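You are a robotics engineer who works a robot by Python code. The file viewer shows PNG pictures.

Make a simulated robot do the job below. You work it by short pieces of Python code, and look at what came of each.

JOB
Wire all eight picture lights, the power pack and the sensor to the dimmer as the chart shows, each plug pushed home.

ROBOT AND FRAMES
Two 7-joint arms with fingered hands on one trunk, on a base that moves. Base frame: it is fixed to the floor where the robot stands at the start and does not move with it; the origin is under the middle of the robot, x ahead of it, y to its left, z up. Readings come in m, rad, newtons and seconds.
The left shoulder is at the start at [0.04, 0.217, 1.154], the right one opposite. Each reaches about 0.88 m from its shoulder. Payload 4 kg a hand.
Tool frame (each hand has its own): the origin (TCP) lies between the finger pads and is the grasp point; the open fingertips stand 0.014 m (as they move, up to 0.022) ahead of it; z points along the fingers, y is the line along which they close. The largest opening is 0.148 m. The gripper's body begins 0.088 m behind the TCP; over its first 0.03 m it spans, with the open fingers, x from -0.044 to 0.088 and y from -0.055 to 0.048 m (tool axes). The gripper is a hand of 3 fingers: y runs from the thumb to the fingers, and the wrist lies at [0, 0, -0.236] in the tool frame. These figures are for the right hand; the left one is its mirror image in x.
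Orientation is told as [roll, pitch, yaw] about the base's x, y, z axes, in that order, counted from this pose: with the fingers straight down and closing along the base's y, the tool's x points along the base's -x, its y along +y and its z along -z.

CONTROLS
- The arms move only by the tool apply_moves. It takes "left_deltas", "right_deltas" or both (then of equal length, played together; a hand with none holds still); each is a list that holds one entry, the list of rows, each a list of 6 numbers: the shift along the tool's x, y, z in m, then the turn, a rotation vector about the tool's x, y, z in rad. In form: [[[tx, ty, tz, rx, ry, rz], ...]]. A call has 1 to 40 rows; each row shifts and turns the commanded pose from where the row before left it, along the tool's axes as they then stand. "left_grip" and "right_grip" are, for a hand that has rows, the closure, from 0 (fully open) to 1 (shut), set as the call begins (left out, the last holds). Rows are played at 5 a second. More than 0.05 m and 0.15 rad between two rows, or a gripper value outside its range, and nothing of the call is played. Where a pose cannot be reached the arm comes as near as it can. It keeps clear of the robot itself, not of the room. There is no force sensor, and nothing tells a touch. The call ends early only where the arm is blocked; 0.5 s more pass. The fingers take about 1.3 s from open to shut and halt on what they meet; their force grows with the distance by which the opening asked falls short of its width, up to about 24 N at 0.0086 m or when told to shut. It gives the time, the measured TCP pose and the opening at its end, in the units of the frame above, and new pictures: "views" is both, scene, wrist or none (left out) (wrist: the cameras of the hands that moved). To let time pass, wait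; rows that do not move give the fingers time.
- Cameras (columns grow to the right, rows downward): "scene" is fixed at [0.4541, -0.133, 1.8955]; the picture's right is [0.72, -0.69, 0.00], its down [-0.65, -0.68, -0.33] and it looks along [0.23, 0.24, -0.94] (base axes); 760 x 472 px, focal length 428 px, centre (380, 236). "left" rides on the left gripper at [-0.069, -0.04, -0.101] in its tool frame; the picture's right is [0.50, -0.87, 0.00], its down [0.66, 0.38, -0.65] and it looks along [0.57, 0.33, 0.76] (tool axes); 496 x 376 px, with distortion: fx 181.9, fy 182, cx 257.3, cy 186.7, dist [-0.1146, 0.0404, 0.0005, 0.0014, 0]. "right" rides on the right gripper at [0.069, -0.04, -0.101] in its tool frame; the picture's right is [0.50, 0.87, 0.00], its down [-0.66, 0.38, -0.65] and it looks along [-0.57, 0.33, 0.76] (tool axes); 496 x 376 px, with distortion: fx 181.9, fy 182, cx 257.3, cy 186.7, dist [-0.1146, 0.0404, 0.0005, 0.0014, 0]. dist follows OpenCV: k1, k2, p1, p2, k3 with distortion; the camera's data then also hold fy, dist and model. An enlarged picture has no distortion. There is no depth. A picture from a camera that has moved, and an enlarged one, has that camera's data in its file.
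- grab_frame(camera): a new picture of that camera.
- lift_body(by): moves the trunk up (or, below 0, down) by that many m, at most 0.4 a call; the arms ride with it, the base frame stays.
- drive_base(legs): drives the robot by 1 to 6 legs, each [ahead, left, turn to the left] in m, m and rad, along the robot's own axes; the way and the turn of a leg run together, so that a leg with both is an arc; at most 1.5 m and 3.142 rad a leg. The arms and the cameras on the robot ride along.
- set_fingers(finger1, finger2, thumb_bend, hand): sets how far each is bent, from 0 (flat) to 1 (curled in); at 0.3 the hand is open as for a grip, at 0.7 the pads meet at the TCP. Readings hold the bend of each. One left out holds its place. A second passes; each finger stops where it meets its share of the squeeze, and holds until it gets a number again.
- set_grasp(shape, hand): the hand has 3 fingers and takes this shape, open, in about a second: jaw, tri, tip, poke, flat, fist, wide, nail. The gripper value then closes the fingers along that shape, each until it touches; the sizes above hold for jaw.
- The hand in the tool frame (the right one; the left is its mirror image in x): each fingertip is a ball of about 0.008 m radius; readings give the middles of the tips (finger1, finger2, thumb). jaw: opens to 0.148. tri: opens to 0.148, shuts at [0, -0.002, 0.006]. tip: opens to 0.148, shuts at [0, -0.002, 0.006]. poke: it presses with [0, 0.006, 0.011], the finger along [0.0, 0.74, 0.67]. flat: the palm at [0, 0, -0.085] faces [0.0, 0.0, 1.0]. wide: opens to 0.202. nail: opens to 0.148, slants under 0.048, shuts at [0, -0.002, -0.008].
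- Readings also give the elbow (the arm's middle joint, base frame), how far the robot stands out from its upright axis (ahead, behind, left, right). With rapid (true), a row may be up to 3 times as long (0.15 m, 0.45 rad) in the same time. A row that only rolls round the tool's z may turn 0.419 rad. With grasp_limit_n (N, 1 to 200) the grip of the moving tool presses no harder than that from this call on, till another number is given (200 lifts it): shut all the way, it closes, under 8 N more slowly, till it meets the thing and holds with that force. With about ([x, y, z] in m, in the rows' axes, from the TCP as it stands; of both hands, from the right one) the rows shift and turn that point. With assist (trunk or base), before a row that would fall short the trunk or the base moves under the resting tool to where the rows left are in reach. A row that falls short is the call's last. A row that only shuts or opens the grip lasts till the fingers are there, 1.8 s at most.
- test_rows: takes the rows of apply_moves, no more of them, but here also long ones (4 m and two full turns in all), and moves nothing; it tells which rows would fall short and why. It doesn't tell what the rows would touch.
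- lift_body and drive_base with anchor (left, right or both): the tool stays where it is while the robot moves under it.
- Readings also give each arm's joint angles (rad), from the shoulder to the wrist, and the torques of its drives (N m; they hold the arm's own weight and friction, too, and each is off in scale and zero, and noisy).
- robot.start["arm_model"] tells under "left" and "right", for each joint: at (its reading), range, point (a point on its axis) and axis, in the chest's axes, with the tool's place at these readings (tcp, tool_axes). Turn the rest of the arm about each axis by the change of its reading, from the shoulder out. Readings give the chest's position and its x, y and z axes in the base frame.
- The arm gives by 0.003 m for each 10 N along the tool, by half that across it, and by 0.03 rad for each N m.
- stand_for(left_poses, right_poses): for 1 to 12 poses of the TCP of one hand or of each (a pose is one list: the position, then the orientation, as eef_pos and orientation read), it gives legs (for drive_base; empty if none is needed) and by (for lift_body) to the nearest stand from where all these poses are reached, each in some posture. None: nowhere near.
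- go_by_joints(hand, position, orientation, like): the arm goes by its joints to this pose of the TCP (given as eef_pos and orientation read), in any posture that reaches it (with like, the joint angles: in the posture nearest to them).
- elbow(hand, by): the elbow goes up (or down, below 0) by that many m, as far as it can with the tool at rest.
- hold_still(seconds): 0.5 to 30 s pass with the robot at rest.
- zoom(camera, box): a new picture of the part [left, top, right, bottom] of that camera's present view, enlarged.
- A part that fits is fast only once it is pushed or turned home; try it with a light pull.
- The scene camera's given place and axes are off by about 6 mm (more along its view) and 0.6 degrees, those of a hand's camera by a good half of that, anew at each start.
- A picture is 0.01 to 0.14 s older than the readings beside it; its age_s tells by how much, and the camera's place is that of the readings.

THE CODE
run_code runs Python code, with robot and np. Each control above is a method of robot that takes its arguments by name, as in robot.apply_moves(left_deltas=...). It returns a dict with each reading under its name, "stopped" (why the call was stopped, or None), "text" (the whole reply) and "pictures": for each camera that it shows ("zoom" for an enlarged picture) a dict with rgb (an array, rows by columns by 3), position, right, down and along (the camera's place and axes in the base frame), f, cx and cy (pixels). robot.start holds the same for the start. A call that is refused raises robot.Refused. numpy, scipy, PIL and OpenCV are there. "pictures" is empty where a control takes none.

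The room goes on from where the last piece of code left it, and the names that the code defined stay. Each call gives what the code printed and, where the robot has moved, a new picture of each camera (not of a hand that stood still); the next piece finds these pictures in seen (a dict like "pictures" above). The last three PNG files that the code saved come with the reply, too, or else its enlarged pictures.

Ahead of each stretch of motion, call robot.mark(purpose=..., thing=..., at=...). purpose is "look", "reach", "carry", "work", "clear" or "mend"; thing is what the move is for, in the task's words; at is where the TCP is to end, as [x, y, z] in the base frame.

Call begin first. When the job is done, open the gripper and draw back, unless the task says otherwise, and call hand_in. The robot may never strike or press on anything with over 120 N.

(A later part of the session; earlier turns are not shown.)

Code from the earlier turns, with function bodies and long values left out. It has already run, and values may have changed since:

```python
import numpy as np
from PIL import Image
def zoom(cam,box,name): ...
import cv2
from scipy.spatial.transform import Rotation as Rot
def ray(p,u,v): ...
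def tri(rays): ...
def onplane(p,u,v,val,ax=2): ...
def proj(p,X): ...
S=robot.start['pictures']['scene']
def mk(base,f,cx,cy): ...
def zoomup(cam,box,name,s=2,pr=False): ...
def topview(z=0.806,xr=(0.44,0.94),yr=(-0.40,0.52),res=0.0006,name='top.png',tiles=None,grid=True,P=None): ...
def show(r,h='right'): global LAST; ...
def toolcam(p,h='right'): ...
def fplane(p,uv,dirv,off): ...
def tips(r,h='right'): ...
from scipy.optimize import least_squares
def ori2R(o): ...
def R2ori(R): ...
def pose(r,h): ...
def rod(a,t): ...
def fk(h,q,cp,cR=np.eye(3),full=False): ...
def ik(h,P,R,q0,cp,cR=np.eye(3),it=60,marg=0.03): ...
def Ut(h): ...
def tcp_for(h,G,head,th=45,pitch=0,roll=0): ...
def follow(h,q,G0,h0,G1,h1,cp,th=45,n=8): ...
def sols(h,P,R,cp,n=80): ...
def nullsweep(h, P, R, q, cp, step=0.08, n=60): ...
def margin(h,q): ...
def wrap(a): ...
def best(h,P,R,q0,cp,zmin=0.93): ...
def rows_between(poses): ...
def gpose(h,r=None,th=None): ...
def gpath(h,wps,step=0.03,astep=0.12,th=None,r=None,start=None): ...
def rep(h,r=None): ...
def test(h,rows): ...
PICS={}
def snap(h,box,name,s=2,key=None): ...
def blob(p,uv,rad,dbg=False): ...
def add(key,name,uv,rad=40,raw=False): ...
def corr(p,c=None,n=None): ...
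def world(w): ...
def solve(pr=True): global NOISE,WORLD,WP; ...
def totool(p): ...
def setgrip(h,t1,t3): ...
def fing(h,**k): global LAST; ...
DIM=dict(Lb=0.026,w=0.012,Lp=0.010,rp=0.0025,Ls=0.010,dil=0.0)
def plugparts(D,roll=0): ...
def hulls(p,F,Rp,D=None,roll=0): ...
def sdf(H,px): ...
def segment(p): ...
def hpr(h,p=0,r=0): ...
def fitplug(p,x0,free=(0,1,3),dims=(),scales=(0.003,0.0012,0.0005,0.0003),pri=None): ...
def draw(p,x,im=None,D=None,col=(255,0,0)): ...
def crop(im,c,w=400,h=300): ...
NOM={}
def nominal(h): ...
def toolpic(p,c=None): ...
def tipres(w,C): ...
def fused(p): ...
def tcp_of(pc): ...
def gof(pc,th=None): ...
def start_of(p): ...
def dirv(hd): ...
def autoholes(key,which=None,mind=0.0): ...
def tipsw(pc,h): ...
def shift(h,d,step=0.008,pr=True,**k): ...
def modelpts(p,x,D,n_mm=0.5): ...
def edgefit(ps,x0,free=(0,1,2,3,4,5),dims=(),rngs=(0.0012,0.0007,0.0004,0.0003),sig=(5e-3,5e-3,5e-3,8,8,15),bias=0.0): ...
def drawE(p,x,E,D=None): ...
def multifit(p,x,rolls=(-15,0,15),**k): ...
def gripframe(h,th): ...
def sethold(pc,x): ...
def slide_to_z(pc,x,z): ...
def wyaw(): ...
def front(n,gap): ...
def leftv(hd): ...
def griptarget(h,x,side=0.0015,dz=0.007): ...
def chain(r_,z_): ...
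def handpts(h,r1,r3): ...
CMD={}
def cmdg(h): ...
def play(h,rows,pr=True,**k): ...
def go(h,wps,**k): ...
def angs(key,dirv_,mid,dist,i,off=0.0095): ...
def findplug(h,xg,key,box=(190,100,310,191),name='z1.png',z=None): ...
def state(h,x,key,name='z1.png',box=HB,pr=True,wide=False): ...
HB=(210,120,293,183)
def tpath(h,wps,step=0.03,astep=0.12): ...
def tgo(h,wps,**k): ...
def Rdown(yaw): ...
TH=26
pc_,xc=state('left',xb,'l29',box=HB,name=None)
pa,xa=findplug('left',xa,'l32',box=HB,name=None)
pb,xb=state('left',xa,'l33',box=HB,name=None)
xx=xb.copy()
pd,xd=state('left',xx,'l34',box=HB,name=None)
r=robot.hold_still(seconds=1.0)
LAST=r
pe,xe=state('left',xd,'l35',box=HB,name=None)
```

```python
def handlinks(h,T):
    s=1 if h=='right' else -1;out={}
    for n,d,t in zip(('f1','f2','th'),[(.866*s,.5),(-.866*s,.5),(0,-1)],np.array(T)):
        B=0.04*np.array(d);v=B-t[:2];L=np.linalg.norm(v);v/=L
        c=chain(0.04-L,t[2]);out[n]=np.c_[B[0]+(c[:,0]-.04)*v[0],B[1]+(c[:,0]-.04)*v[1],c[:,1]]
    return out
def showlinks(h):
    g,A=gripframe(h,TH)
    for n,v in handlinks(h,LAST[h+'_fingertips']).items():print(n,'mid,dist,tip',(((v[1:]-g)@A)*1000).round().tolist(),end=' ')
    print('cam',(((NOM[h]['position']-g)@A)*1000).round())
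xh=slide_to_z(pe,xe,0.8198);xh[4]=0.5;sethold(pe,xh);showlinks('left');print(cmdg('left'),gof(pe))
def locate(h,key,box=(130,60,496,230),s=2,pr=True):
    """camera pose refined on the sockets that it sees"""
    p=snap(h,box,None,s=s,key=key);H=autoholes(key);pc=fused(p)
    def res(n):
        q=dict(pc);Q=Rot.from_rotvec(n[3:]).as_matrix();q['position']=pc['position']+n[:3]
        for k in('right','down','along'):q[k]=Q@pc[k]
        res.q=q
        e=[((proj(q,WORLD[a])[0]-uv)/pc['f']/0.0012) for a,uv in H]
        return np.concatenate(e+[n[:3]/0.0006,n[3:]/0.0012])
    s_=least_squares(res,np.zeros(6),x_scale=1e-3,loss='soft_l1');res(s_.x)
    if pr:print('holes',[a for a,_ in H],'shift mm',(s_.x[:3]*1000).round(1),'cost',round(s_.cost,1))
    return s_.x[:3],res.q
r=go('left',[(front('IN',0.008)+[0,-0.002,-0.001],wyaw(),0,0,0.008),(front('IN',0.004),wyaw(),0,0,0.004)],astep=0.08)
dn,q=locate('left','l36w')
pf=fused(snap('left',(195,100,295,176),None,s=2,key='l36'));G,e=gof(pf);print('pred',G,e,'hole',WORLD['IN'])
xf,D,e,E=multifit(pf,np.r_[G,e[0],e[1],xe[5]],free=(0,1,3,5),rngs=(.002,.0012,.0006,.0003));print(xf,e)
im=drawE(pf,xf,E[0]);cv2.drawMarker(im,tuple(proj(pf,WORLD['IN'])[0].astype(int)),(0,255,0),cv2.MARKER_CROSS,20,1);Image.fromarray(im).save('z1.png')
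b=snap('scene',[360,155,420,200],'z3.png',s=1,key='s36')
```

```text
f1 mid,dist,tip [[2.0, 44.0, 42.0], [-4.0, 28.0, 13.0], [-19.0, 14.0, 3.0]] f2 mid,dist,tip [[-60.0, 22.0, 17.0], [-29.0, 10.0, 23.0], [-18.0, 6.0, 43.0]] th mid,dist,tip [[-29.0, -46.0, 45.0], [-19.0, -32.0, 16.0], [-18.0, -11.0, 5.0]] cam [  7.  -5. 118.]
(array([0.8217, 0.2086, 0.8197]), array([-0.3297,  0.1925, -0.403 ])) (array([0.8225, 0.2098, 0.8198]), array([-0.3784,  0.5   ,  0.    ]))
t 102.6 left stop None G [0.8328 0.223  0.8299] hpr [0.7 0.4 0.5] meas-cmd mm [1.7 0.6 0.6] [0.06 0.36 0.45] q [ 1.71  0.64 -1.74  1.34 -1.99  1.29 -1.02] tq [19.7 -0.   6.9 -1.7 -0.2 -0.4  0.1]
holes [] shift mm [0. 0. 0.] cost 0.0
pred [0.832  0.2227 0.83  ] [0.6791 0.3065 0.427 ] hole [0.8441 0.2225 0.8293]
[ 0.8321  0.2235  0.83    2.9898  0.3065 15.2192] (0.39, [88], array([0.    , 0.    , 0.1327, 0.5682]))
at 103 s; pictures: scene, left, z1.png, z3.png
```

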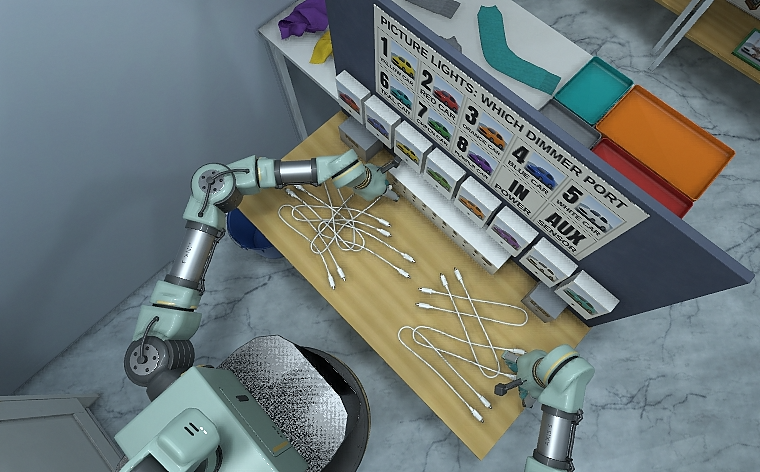

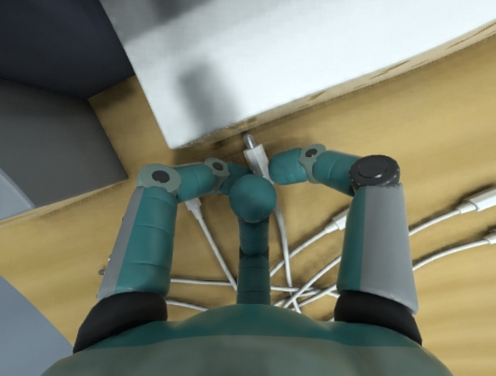

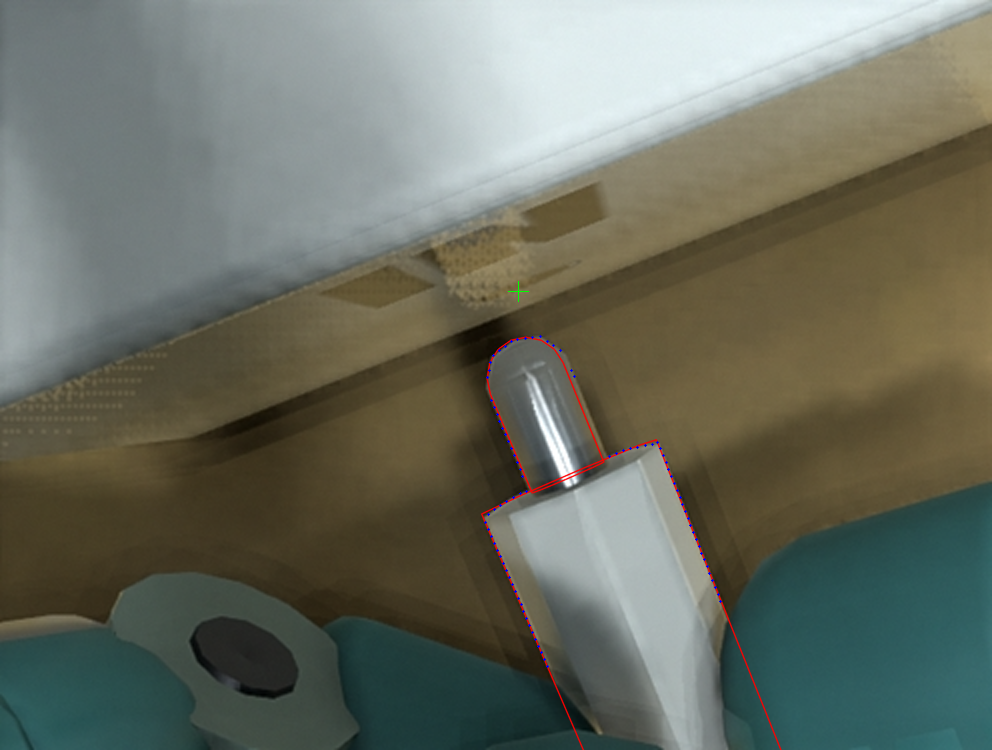

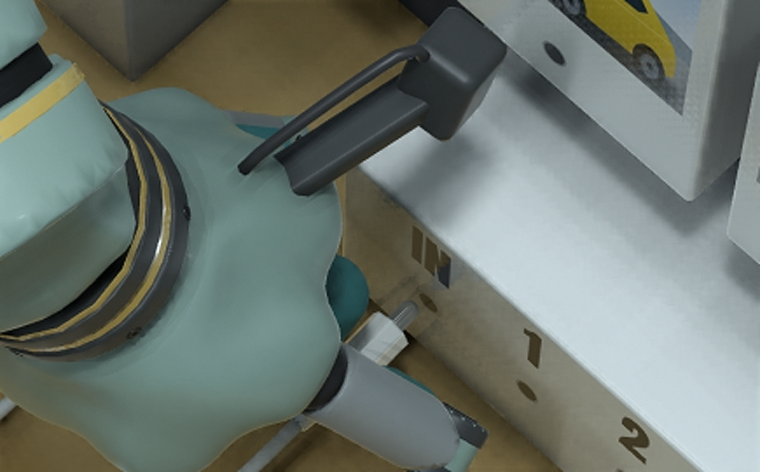

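```python
ps=corr(snap('scene',[385,174,405,191],None,s=1,key='s37'));print(ps['f'])
im=draw(ps,xf);cv2.drawMarker(im,tuple(proj(ps,WORLD['IN'])[0].astype(int)),(0,255,0),cv2.MARKER_CROSS,20,1)
p2=fused(snap('left',(228,118,268,148),None,s=1,key='l37'));im2=draw(p2,xf)
a=np.linspace(0,6.3,40)
for rr in(.0033,.004):cv2.polylines(im2,[(proj(p2,WORLD['IN']+rr*np.stack([0*a,np.cos(a),np.sin(a)],1))*16).astype(np.int32)],True,(0,255,0),1,cv2.LINE_AA,4)
Image.fromarray(np.hstack([im,cv2.resize(im2,(624,472))])).save('z1.png')
```

```text
6854.4
at 103 s; pictures: z1.png
```

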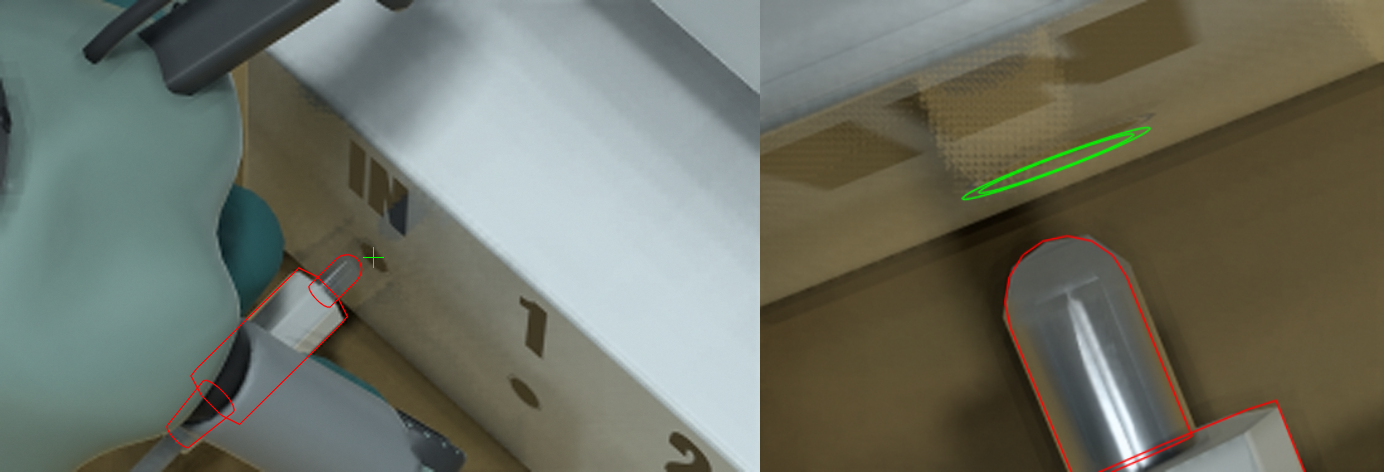

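```python
sethold(pf,xf);Gc,ec=cmdg('left');print(Gc,ec)
act=xf[:3]+[-.0005,.0003,0];off=Gc-act;eo=ec-np.array([xf[3],xf[4],0]);print(off,eo)
robot.mark(purpose='work',thing='plug into the IN port',at=list(CMD['left'][0]+[0.013,0,0]))
r=go('left',[(front('IN',0.002)+off,wyaw()+eo[0],eo[1],0,0.002),(front('IN',-0.005)+off,wyaw()+eo[0],eo[1],0,0.003)])
tips(r,'left')
def two(h,key,box=(205,110,305,186),sbox=None,n='IN'):
    a=snap(h,box,None,s=1,key=key);uv=proj(corr(dict(S,hand='scene')),WORLD[n])[0]
    b=snap('scene',[uv[0]-26,uv[1]-14,uv[0]+20,uv[1]+17],None,s=1,key=key+'s')
    Image.fromarray(np.hstack([cv2.resize(a['rgb'],(624,472)),b['rgb']])).save('z1.png');return a,b
two('left','l38')
```

```text
[0.8312 0.2231 0.8293] [ 2.9724  0.0175 -0.439 ]
[-0.0004 -0.0007 -0.0007] [-0.0174 -0.289  -0.439 ]
t 104.4 left stop None G [0.8384 0.2245 0.8294] hpr [ 1.  -0.   0.3] meas-cmd mm [-1.2  2.8  0.8] [0.35 0.28 0.3 ] q [ 1.7   0.63 -1.73  1.29 -1.96  1.28 -1.1 ] tq [19.8  0.4  7.2 -2.4 -0.5 -0.9  0.2]
bend [0.77, 1.0, 0.57] r [0.0056 0.0211 0.0192] z [-0.0109 -0.0444 -0.0081] pair dist 0.0245
at 104 s; pictures: scene, left, z1.png
```

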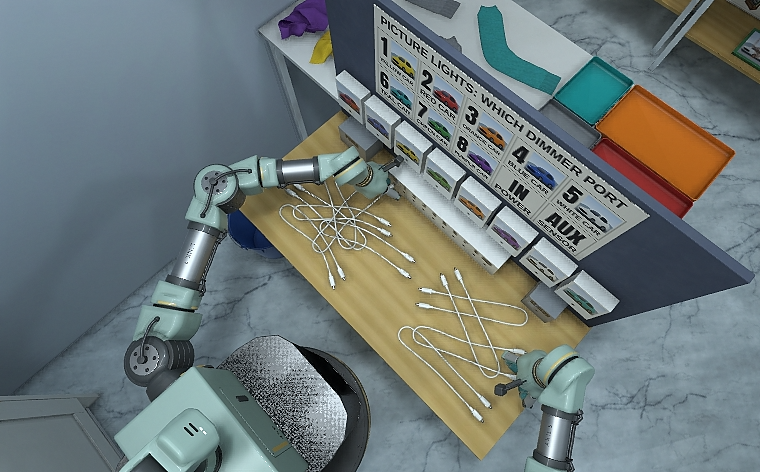

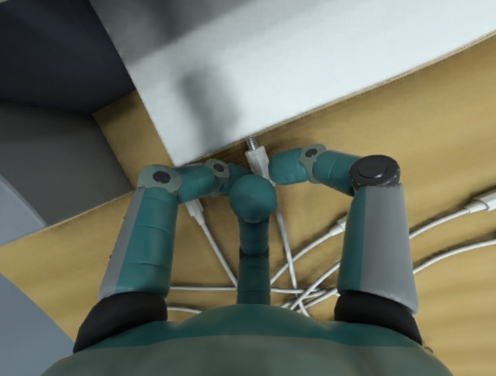

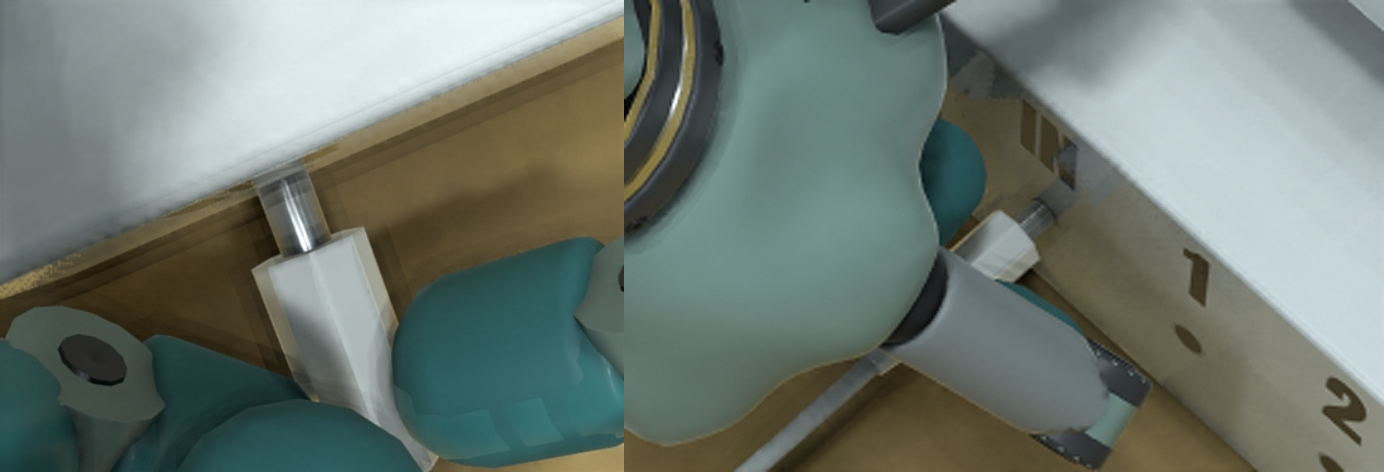

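```python
r=go('left',[(front('IN',-0.002)+off,wyaw()+eo[0],eo[1],-12,0.002),(front('IN',-0.002)+off,wyaw()+eo[0],eo[1],-22,0.002),(front('IN',-0.007)+off,wyaw()+eo[0],eo[1],-22,0.002)],astep=0.08)
tips(r,'left');two('left','l39')
```

```text
t 106.5 left stop None G [0.8409 0.2234 0.8284] hpr [  0.9  -0.3 -21.4] meas-cmd mm [-0.7  1.7 -0.2] [0.21 0.   0.6 ] q [ 1.52  0.74 -1.5   1.23 -1.66  1.13 -1.25] tq [18.7  1.5  7.2 -1.3 -0.2 -1.2  0.2]
bend [0.77, 1.0, 0.56] r [0.0054 0.0211 0.0192] z [-0.0118 -0.0444 -0.0076] pair dist 0.0249
at 107 s; pictures: scene, left, z1.png
```

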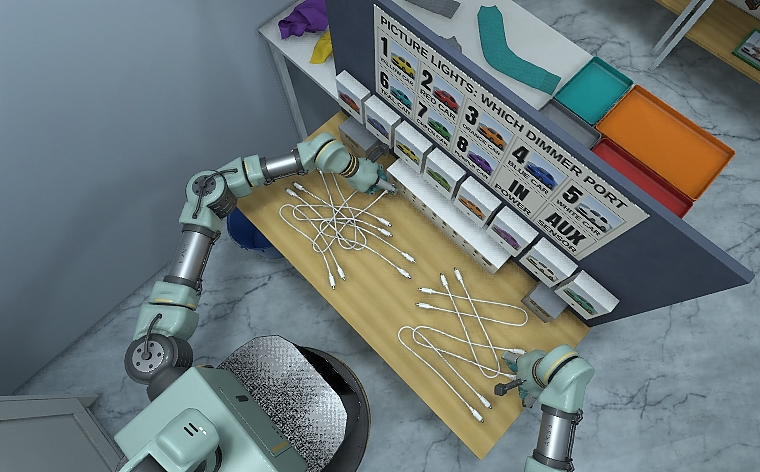

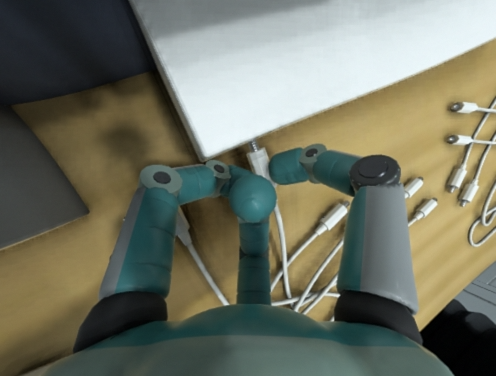

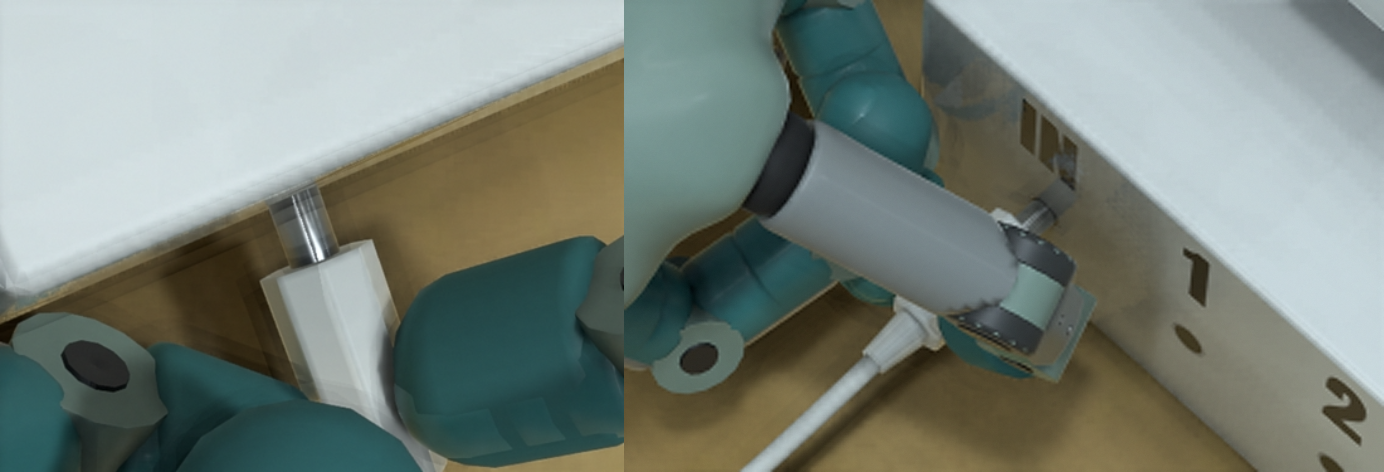

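```python
def ring(im,p,n,rs=(.0033,.004),col=(0,255,0)):
    a=np.linspace(0,6.3,40)
    for rr in rs:cv2.polylines(im,[((proj(p,WORLD[n]+rr*np.stack([0*a,np.cos(a),np.sin(a)],1))-.5)*16).astype(np.int32)],True,col,1,cv2.LINE_AA,4)
    return im
uv=proj(corr(dict(S,hand='scene')),WORLD['IN'])[0]
out=[]
for k in('s37','l38s','l39s'):
    p=corr(PICS[k]);c=proj(p,WORLD['IN'])[0];s=20000/p['f'];M=np.array([[s,0,330-c[0]*s+(s-1)/2],[0,s,200-c[1]*s+(s-1)/2]])
    im=cv2.warpAffine(p['rgb'],M,(500,460),flags=cv2.INTER_CUBIC);q=dict(p,f=p['f']*s,cx=(p['cx']-c[0])*s+330,cy=(p['cy']-c[1])*s+200)
    im=np.clip((im.astype(float)-70)*2.2+70,0,255).astype(np.uint8);ring(im,q,'IN',rs=(.0033,))
    cv2.line(im,tuple(proj(q,WORLD['IN'])[0].astype(int)),tuple(proj(q,WORLD['IN']-.02*dirv(wyaw()))[0].astype(int)),(255,0,0),1);out.append(im)
Image.fromarray(np.hstack(out)).save('z1.png')
pf=fused(snap('left',(215,120,298,183),None,s=2,key='l40'));G,e=gof(pf)
xf2,D,e,E=multifit(pf,np.r_[G-[.003,0,0],e[0],e[1],0],free=(0,1,3,5),rngs=(.002,.0012,.0006,.0003));print(G,xf2,e)
Image.fromarray(ring(drawE(pf,xf2,E[0]),pf,'IN')).save('z2.png')
```

```text
[0.8414 0.2236 0.8282] [ 0.8378  0.2223  0.8282 -2.6622 -0.331  15.6081] (0.44, [87], array([0.    , 0.    , 0.1386, 0.6135]))
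at 107 s; pictures: z1.png, z2.png
```

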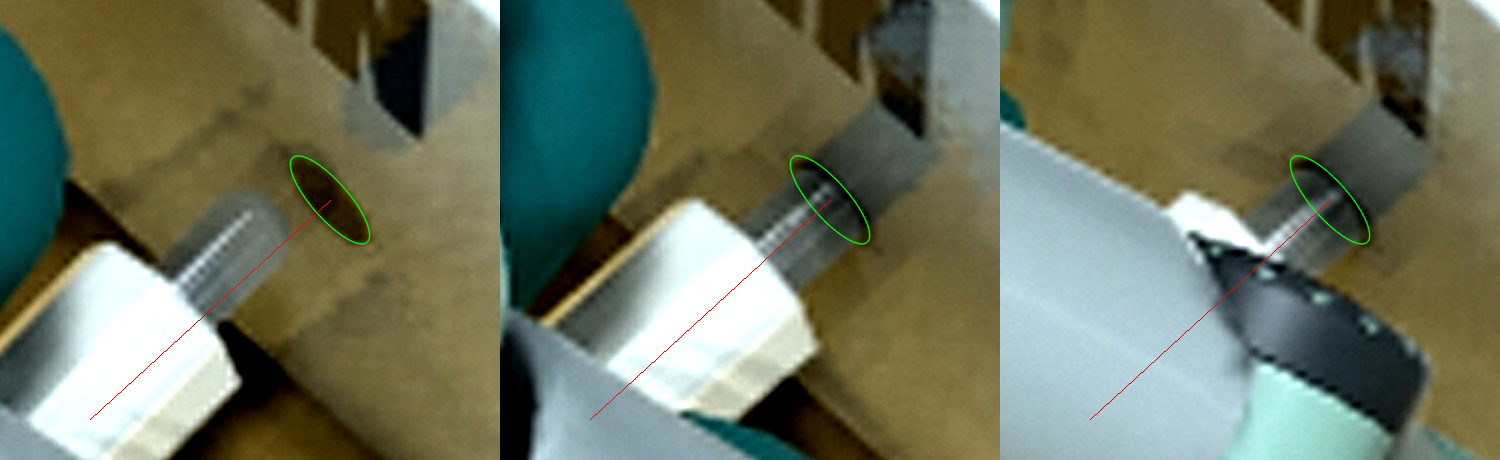

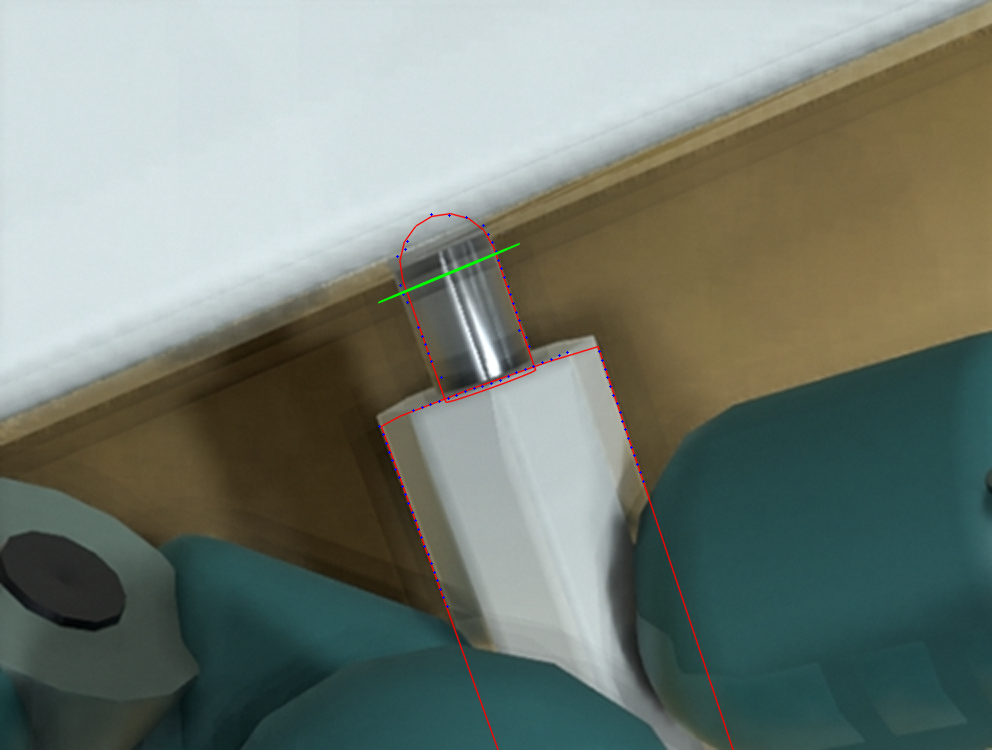

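```python
import inspect
names=[k for k,v in globals().items() if callable(v) and getattr(v,'__module__',None) in (None,'__main__',__name__) and not k.startswith('_')]
a,b=two('left','cur')
p=robot.grab_frame(camera='scene')['pictures']['scene']
Image.fromarray(p['rgb']).resize((1520,944)).save('z2.png')
p=robot.grab_frame(camera='left')['pictures']['left']
Image.fromarray(p['rgb']).resize((992,752)).save('z3.png')
```

```text
at 107 s; pictures: z1.png, z2.png, z3.png
```

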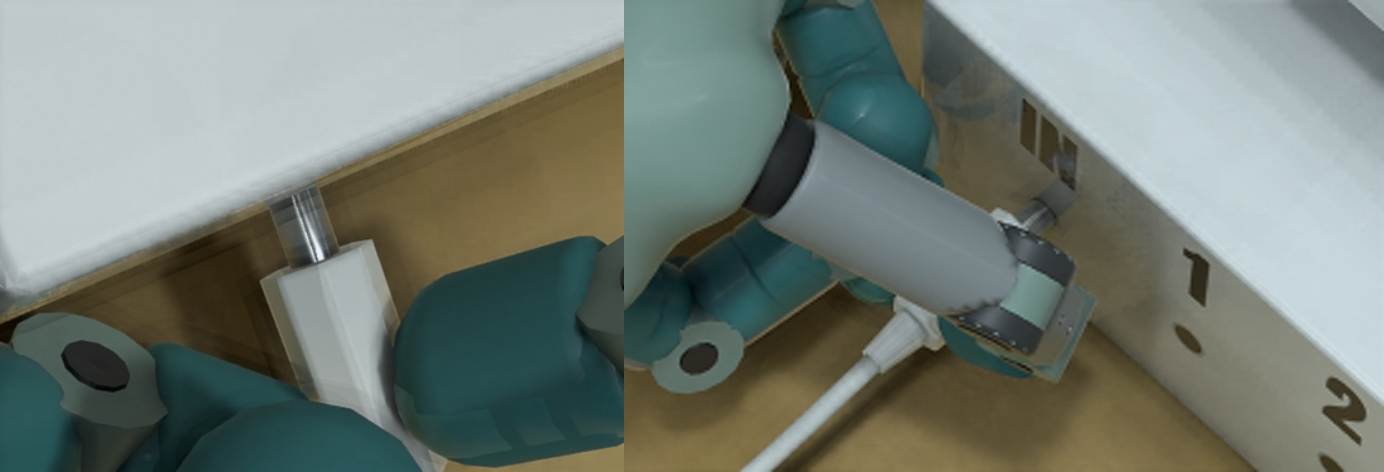

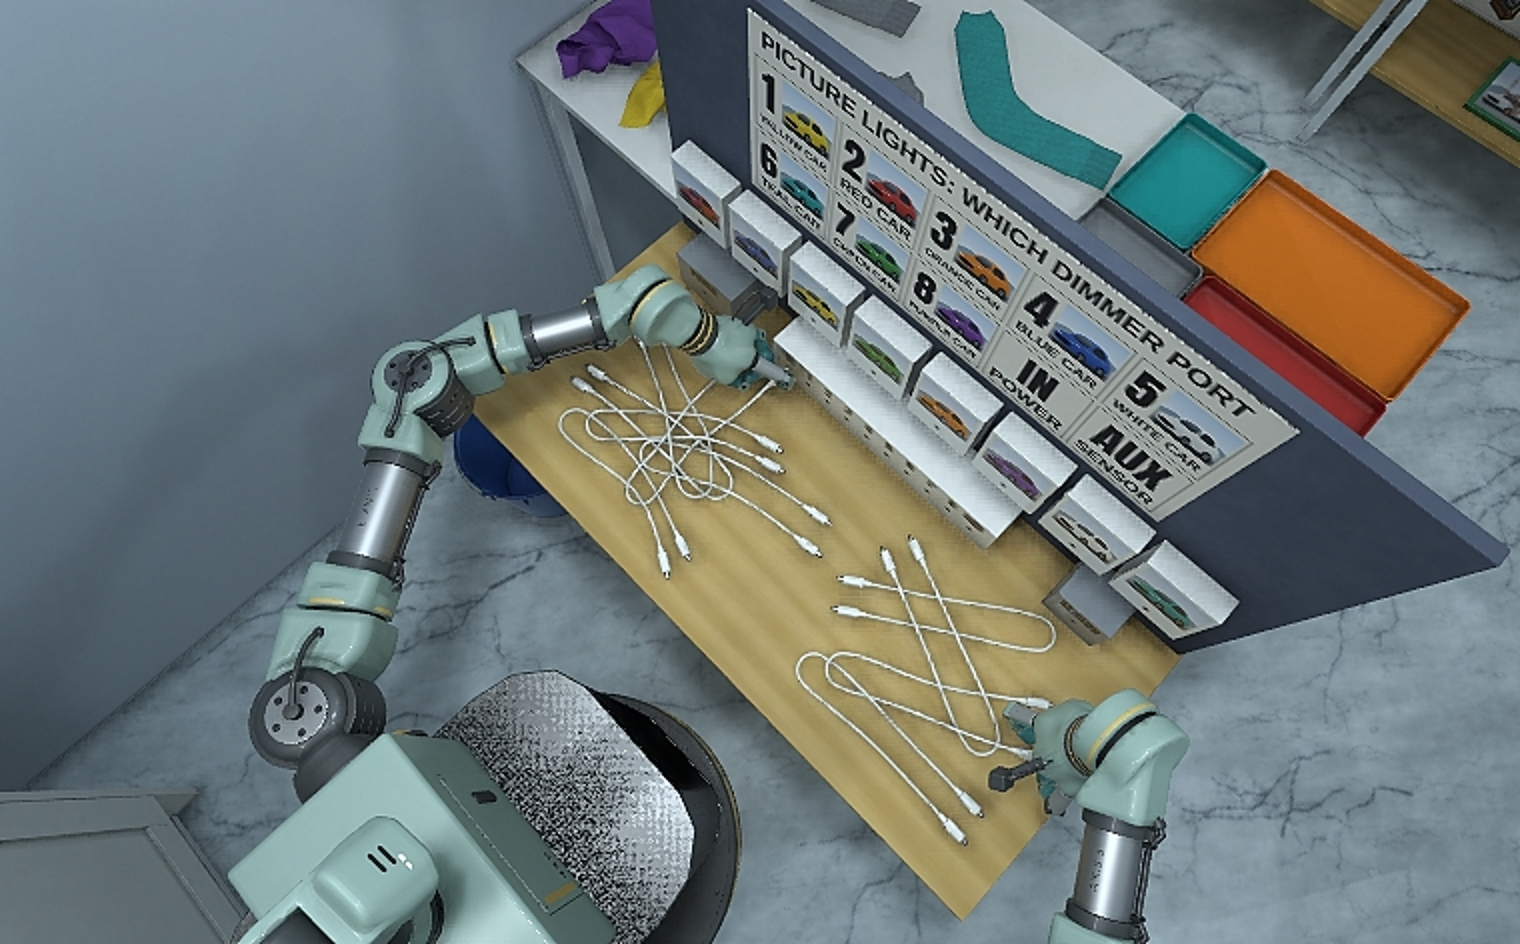

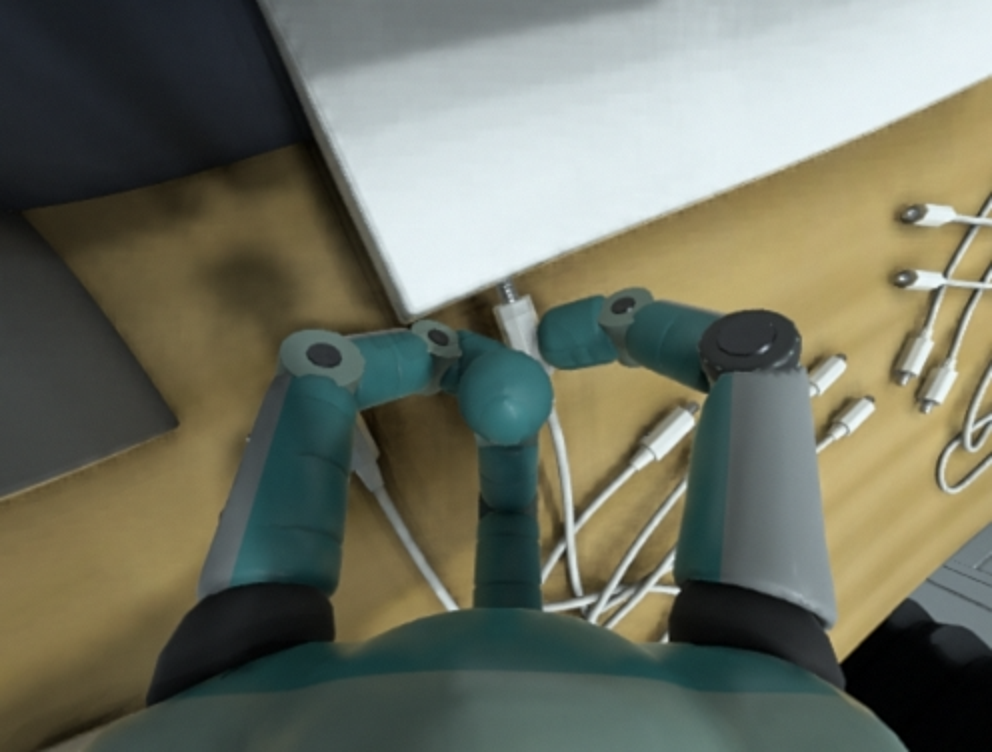

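```python
LAST=robot.hold_still(seconds=0.5);tips(LAST,'left');print(LAST['left_fingertips'],LAST['left_joint torques'])
a,b=two('left','cur')
G,e=gpose('left');Gc,ec=cmdg('left');print(G,e,(G-Gc)*1000,e-ec)
showlinks('left')
print(DIM)
```

```text
bend [0.77, 1.0, 0.56] r [0.0054 0.0211 0.0192] z [-0.0118 -0.0444 -0.0076] pair dist 0.0249
[[-0.0009, 0.0053, -0.0118], [-0.0183, -0.0106, -0.0444], [0.0003, -0.0192, -0.0076]] [19.01, 1.75, 7.13, -1.22, -0.21, -1.12, 0.23]
[0.841  0.2234 0.828 ] [  0.8542  -0.3975 -21.3639] [-0.6529  1.6898 -0.578 ] [ 0.2098 -0.1085  0.6361]
f1 mid,dist,tip [[3.0, 42.0, 42.0], [-5.0, 26.0, 13.0], [-22.0, 13.0, 4.0]] f2 mid,dist,tip [[-60.0, 23.0, 17.0], [-29.0, 10.0, 23.0], [-18.0, 5.0, 43.0]] th mid,dist,tip [[-30.0, -45.0, 45.0], [-20.0, -32.0, 15.0], [-19.0, -11.0, 4.0]] cam [  7.  -7. 118.]
{'Lb': 0.0257, 'w': 0.011667293923683524, 'Lp': 0.009322622186416238, 'rp': 0.002557404838824714, 'Ls': 0.01, 'dil': 0.0}
at 107 s; pictures: scene, z1.png
```

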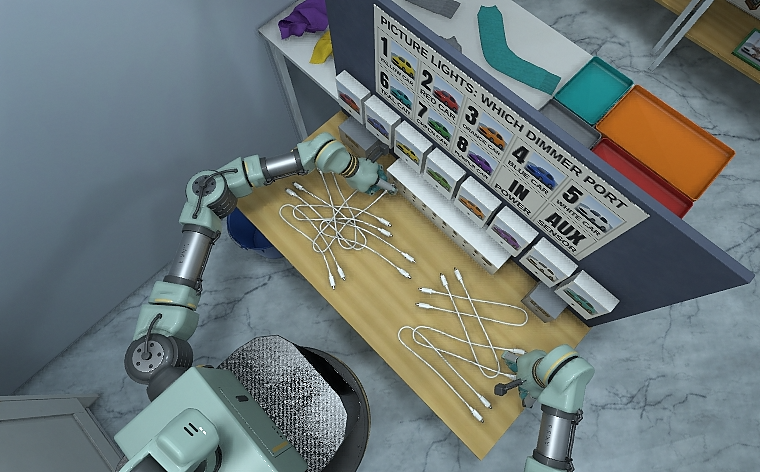

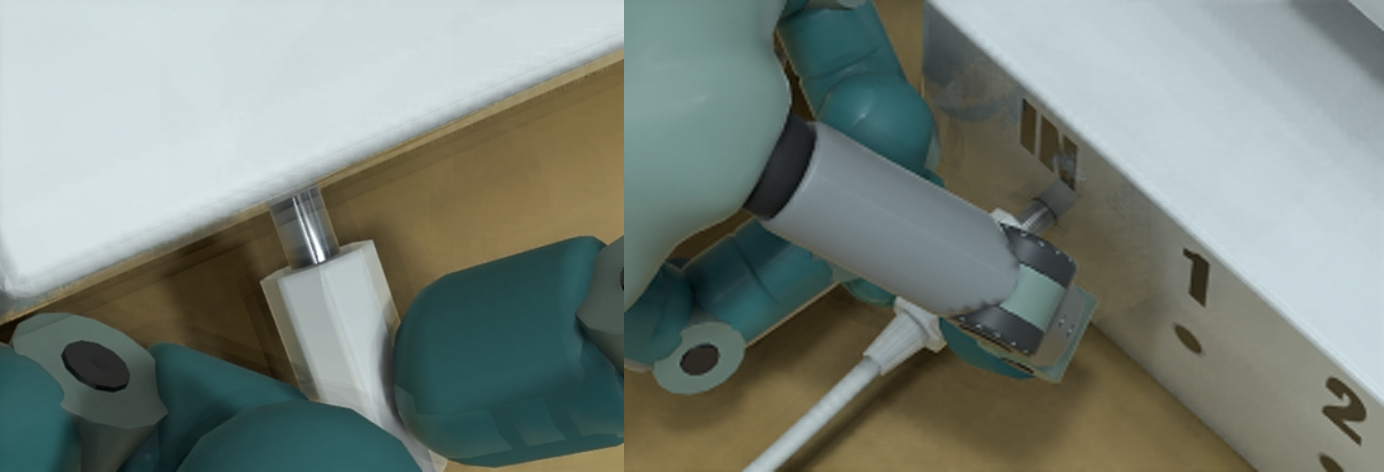

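```python
def pivot(h,ang,d=(0,0,0),pair=(0,2),axis=None,step=0.002,astep=0.07,**k):
    """lean back by ang (deg) about the line between the two tips, and shift by d"""
    P,R=CMD[h];T=np.array(LAST[h+'_fingertips']);g=P+R@((T[pair[0]]+T[pair[1]])/2)
    a=R@(T[pair[0]]-T[pair[1]]) if axis is None else np.array(axis,float);a/=np.linalg.norm(a)
    if a[1]<0:a=-a
    n=int(max(1,np.ceil(abs(np.radians(ang))/astep),np.ceil(np.linalg.norm(d)/step)));ps=[(P,R)]
    for i in range(1,n+1):
        Q=Rot.from_rotvec(-a*np.radians(ang)*i/n).as_matrix();ps.append((g+Q@(P-g)+np.array(d)*i/n,Q@R))
    rows=rows_between(ps);t=robot.test_rows(**{h+'_deltas':[rows]})['text']
    if not t.startswith('every row'):print('NOT MOVED',t);raise RuntimeError('unreachable')
    r=play(h,rows,pr=False,**k);Pm,Rm=pose(r,h);T=np.array(r[h+'_fingertips'])
    print('t',r['time_s'],r['stopped'],'meas-cmd',((Pm-CMD[h][0])*1000).round(1),'tips world',(Pm+T@Rm.T)[list(pair)].round(4).tolist(),'tips',T.tolist(),'tq',r[h+'_joint torques'])
    return r
P,R=pose(LAST,'left');T=np.array(LAST['left_fingertips']);print((P+T@R.T).round(4),WORLD['IN'])
for k in list(PICS)[-14:]:
    if 'tips' in PICS[k]:print(k,PICS[k]['hand'],PICS[k]['tips'].tolist())
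robot.mark(purpose='work',thing='plug into the IN port',at=[0.825,0.226,0.822])
r=pivot('left',14,(0.001,0,0))
a,b=two('left','cur')
```

```text
[[0.8189 0.2368 0.8264]
 [0.8221 0.2438 0.8659]
 [0.8217 0.2141 0.836 ]] [0.8441 0.2225 0.8293]
l34 left [[-0.004, 0.0051, -0.0093], [-0.0183, -0.0106, -0.0444], [-0.0004, -0.0192, -0.0081]]
l35 left [[-0.0035, 0.0056, -0.0102], [-0.0183, -0.0106, -0.0444], [-0.0004, -0.0192, -0.0081]]
l36w left [[-0.003, 0.005, -0.0112], [-0.0183, -0.0106, -0.0444], [-0.0004, -0.0192, -0.0081]]
l36 left [[-0.003, 0.005, -0.0112], [-0.0183, -0.0106, -0.0444], [-0.0004, -0.0192, -0.0081]]
l37 left [[-0.003, 0.005, -0.0112], [-0.0183, -0.0106, -0.0444], [-0.0004, -0.0192, -0.0081]]
l38 left [[-0.0022, 0.0051, -0.0109], [-0.0183, -0.0106, -0.0444], [-0.0004, -0.0192, -0.0081]]
l39 left [[-0.0009, 0.0053, -0.0118], [-0.0183, -0.0106, -0.0444], [0.0003, -0.0192, -0.0076]]
l40 left [[-0.0009, 0.0053, -0.0118], [-0.0183, -0.0106, -0.0444], [0.0003, -0.0192, -0.0076]]
cur left [[-0.0009, 0.0053, -0.0118], [-0.0183, -0.0106, -0.0444], [0.0003, -0.0192, -0.0076]]
t 108.2 None meas-cmd [ 0.4  3.2 -0.8] tips world [[0.821, 0.2384, 0.8262], [0.8238, 0.2156, 0.8358]] tips [[-0.0009, 0.0053, -0.0118], [-0.0183, -0.0106, -0.0444], [0.0003, -0.0192, -0.0076]] tq [17.51, 2.72, 7.44, -0.5, -0.28, -0.9, 0.22]
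at 108 s; pictures: scene, left, z1.png
```

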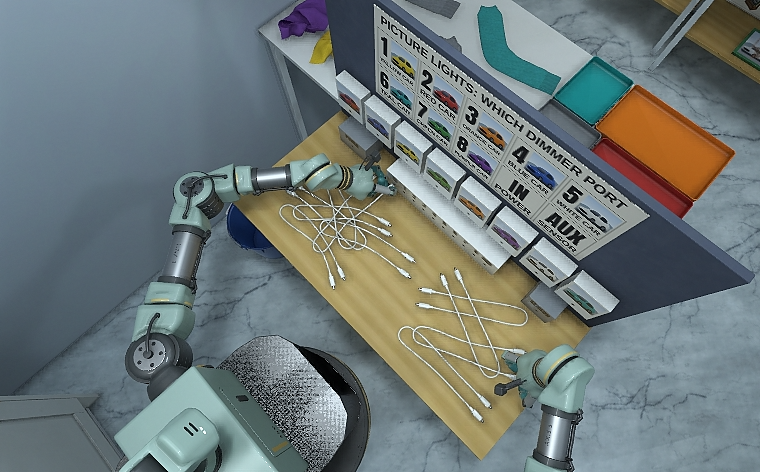

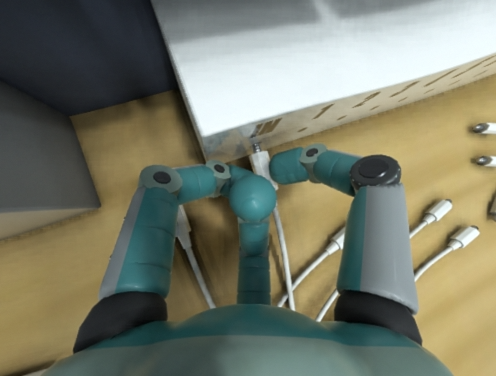

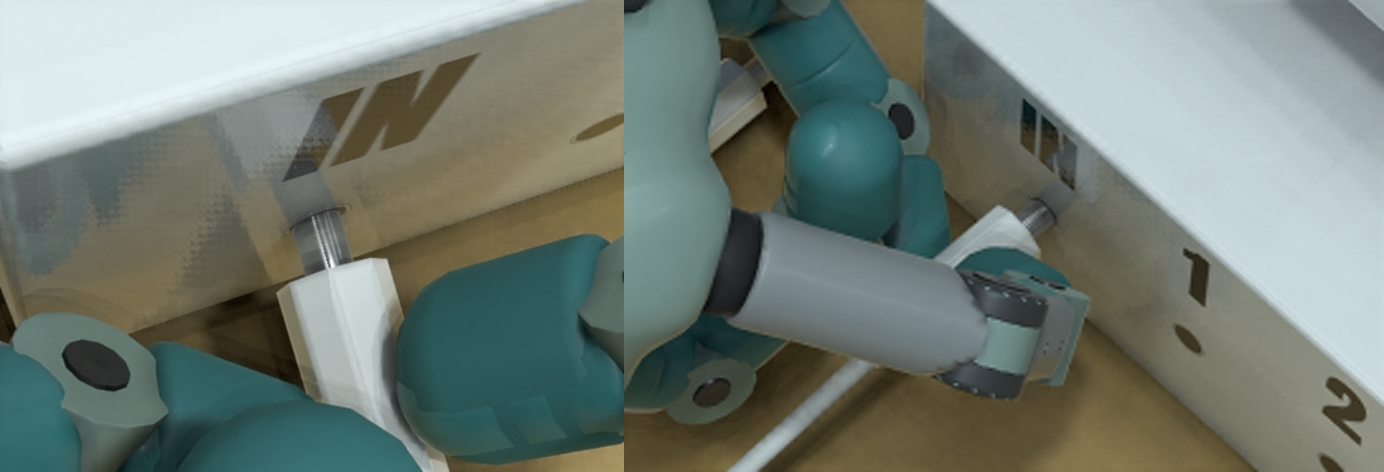

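```python
def wlinks(h,r=None):
    r=r or LAST;P,R=pose(r,h)
    return {n:(P+v@R.T) for n,v in handlinks(h,r[h+'_fingertips']).items()}
for n,v in wlinks('left').items():print(n,((v-WORLD['IN'])*1000).round().tolist())
print(LAST['left_joint angles'],LAST['left_elbow'],pose(LAST,'left')[0],CMD['left'][0],Rot.from_matrix(pose(LAST,'left')[1]@CMD['left'][1].T).as_rotvec())
p=fused(snap('left',(170,100,340,229),None,s=2,key='cur2'))
im=ring(p['rgb'].copy(),p,'IN');im=ring(im,p,'1')
Image.fromarray(im).save('z1.png')
sh,q=locate('left','cur3',box=(200,60,496,200))
uv=proj(corr(dict(S,hand='scene')),WORLD['IN'])[0]
b=snap('scene',[uv[0]-60,uv[1]-35,uv[0]+20,uv[1]+25],'z2.png',s=2)
```

```text
f1 [[-51.0, 75.0, 64.0], [-9.0, 58.0, 28.0], [-10.0, 33.0, 5.0], [-23.0, 16.0, -3.0]]
f2 [[-105.0, 49.0, 29.0], [-63.0, 26.0, -3.0], [-35.0, 19.0, 14.0], [-29.0, 22.0, 36.0]]
th [[-75.0, 11.0, 79.0], [-40.0, -26.0, 53.0], [-24.0, -22.0, 23.0], [-20.0, -7.0, 7.0]]
[1.47, 0.831, -1.503, 1.485, -1.958, 0.848, -0.853] [0.4359, 0.4655, 0.9873] [0.8279 0.2289 0.8206] [0.8275 0.2257 0.8214] [ 0.0089  0.0017 -0.0005]
Traceback (most recent call last):
  File "code74", line 9, in <module>
    sh,q=locate('left','cur3',box=(200,60,496,200))
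         ~~~~~~^^^^^^^^^^^^^^^^^^^^^^^^^^^^^^^^^^^^
  File "code64", line 15, in locate
    p=snap(h,box,None,s=s,key=key);H=autoholes(key);pc=fused(p)
                                     ~~~~~~~~~^^^^^
  File "code30", line 5, in autoholes
    X=WORLD[n];d=(X-pc['position'])@pc['along']
      ~~~~~^^^
KeyError: 'zoom'
at 108 s; pictures: z1.png
```

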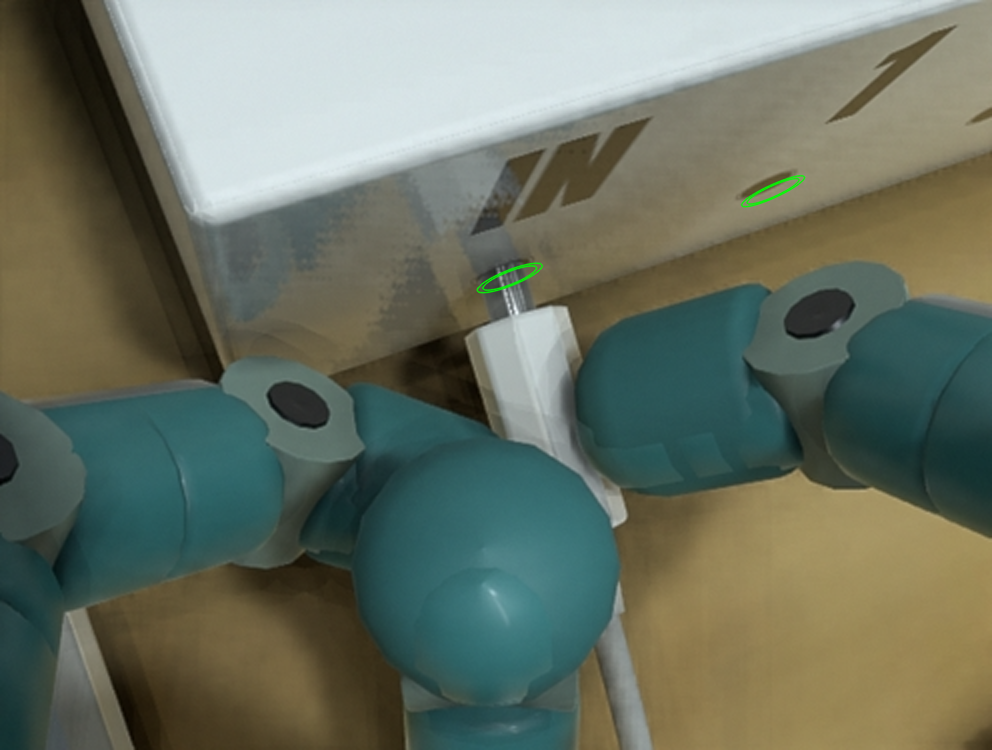

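```python
names=['IN']+[str(i) for i in range(1,9)]+['AUX']
sh,q=locate('left','cur3',box=(200,60,496,200))
p=fused(PICS['cur2']);p['position']=p['position']+sh
x0=np.r_[WORLD['IN']-[0.006,0,0],0,0,0]
x,D,e,E=multifit(p,x0,free=(0,1,3,5));print(x,e,(x[:3]-WORLD['IN'])*1000)
im=drawE(p,x,E[0]);ring(im,p,'IN');ring(im,p,'1')
Image.fromarray(im[150:600,300:850]).resize((1100,900),Image.BICUBIC).save('z1.png')
uv=proj(corr(dict(S,hand='scene')),WORLD['IN'])[0]
b=snap('scene',[uv[0]-60,uv[1]-35,uv[0]+20,uv[1]+25],'z2.png',s=2)
```

```text
holes ['1', '2', '3'] shift mm [-1.  -0.5  0. ] cost 1.5
[ 0.8377  0.2232  0.8293 -4.5353  0.     19.0445] (0.44, [81], array([0.    , 0.    , 0.0929, 0.5907])) [-6.4091  0.6936  0.    ]
at 108 s; pictures: z1.png, z2.png
```

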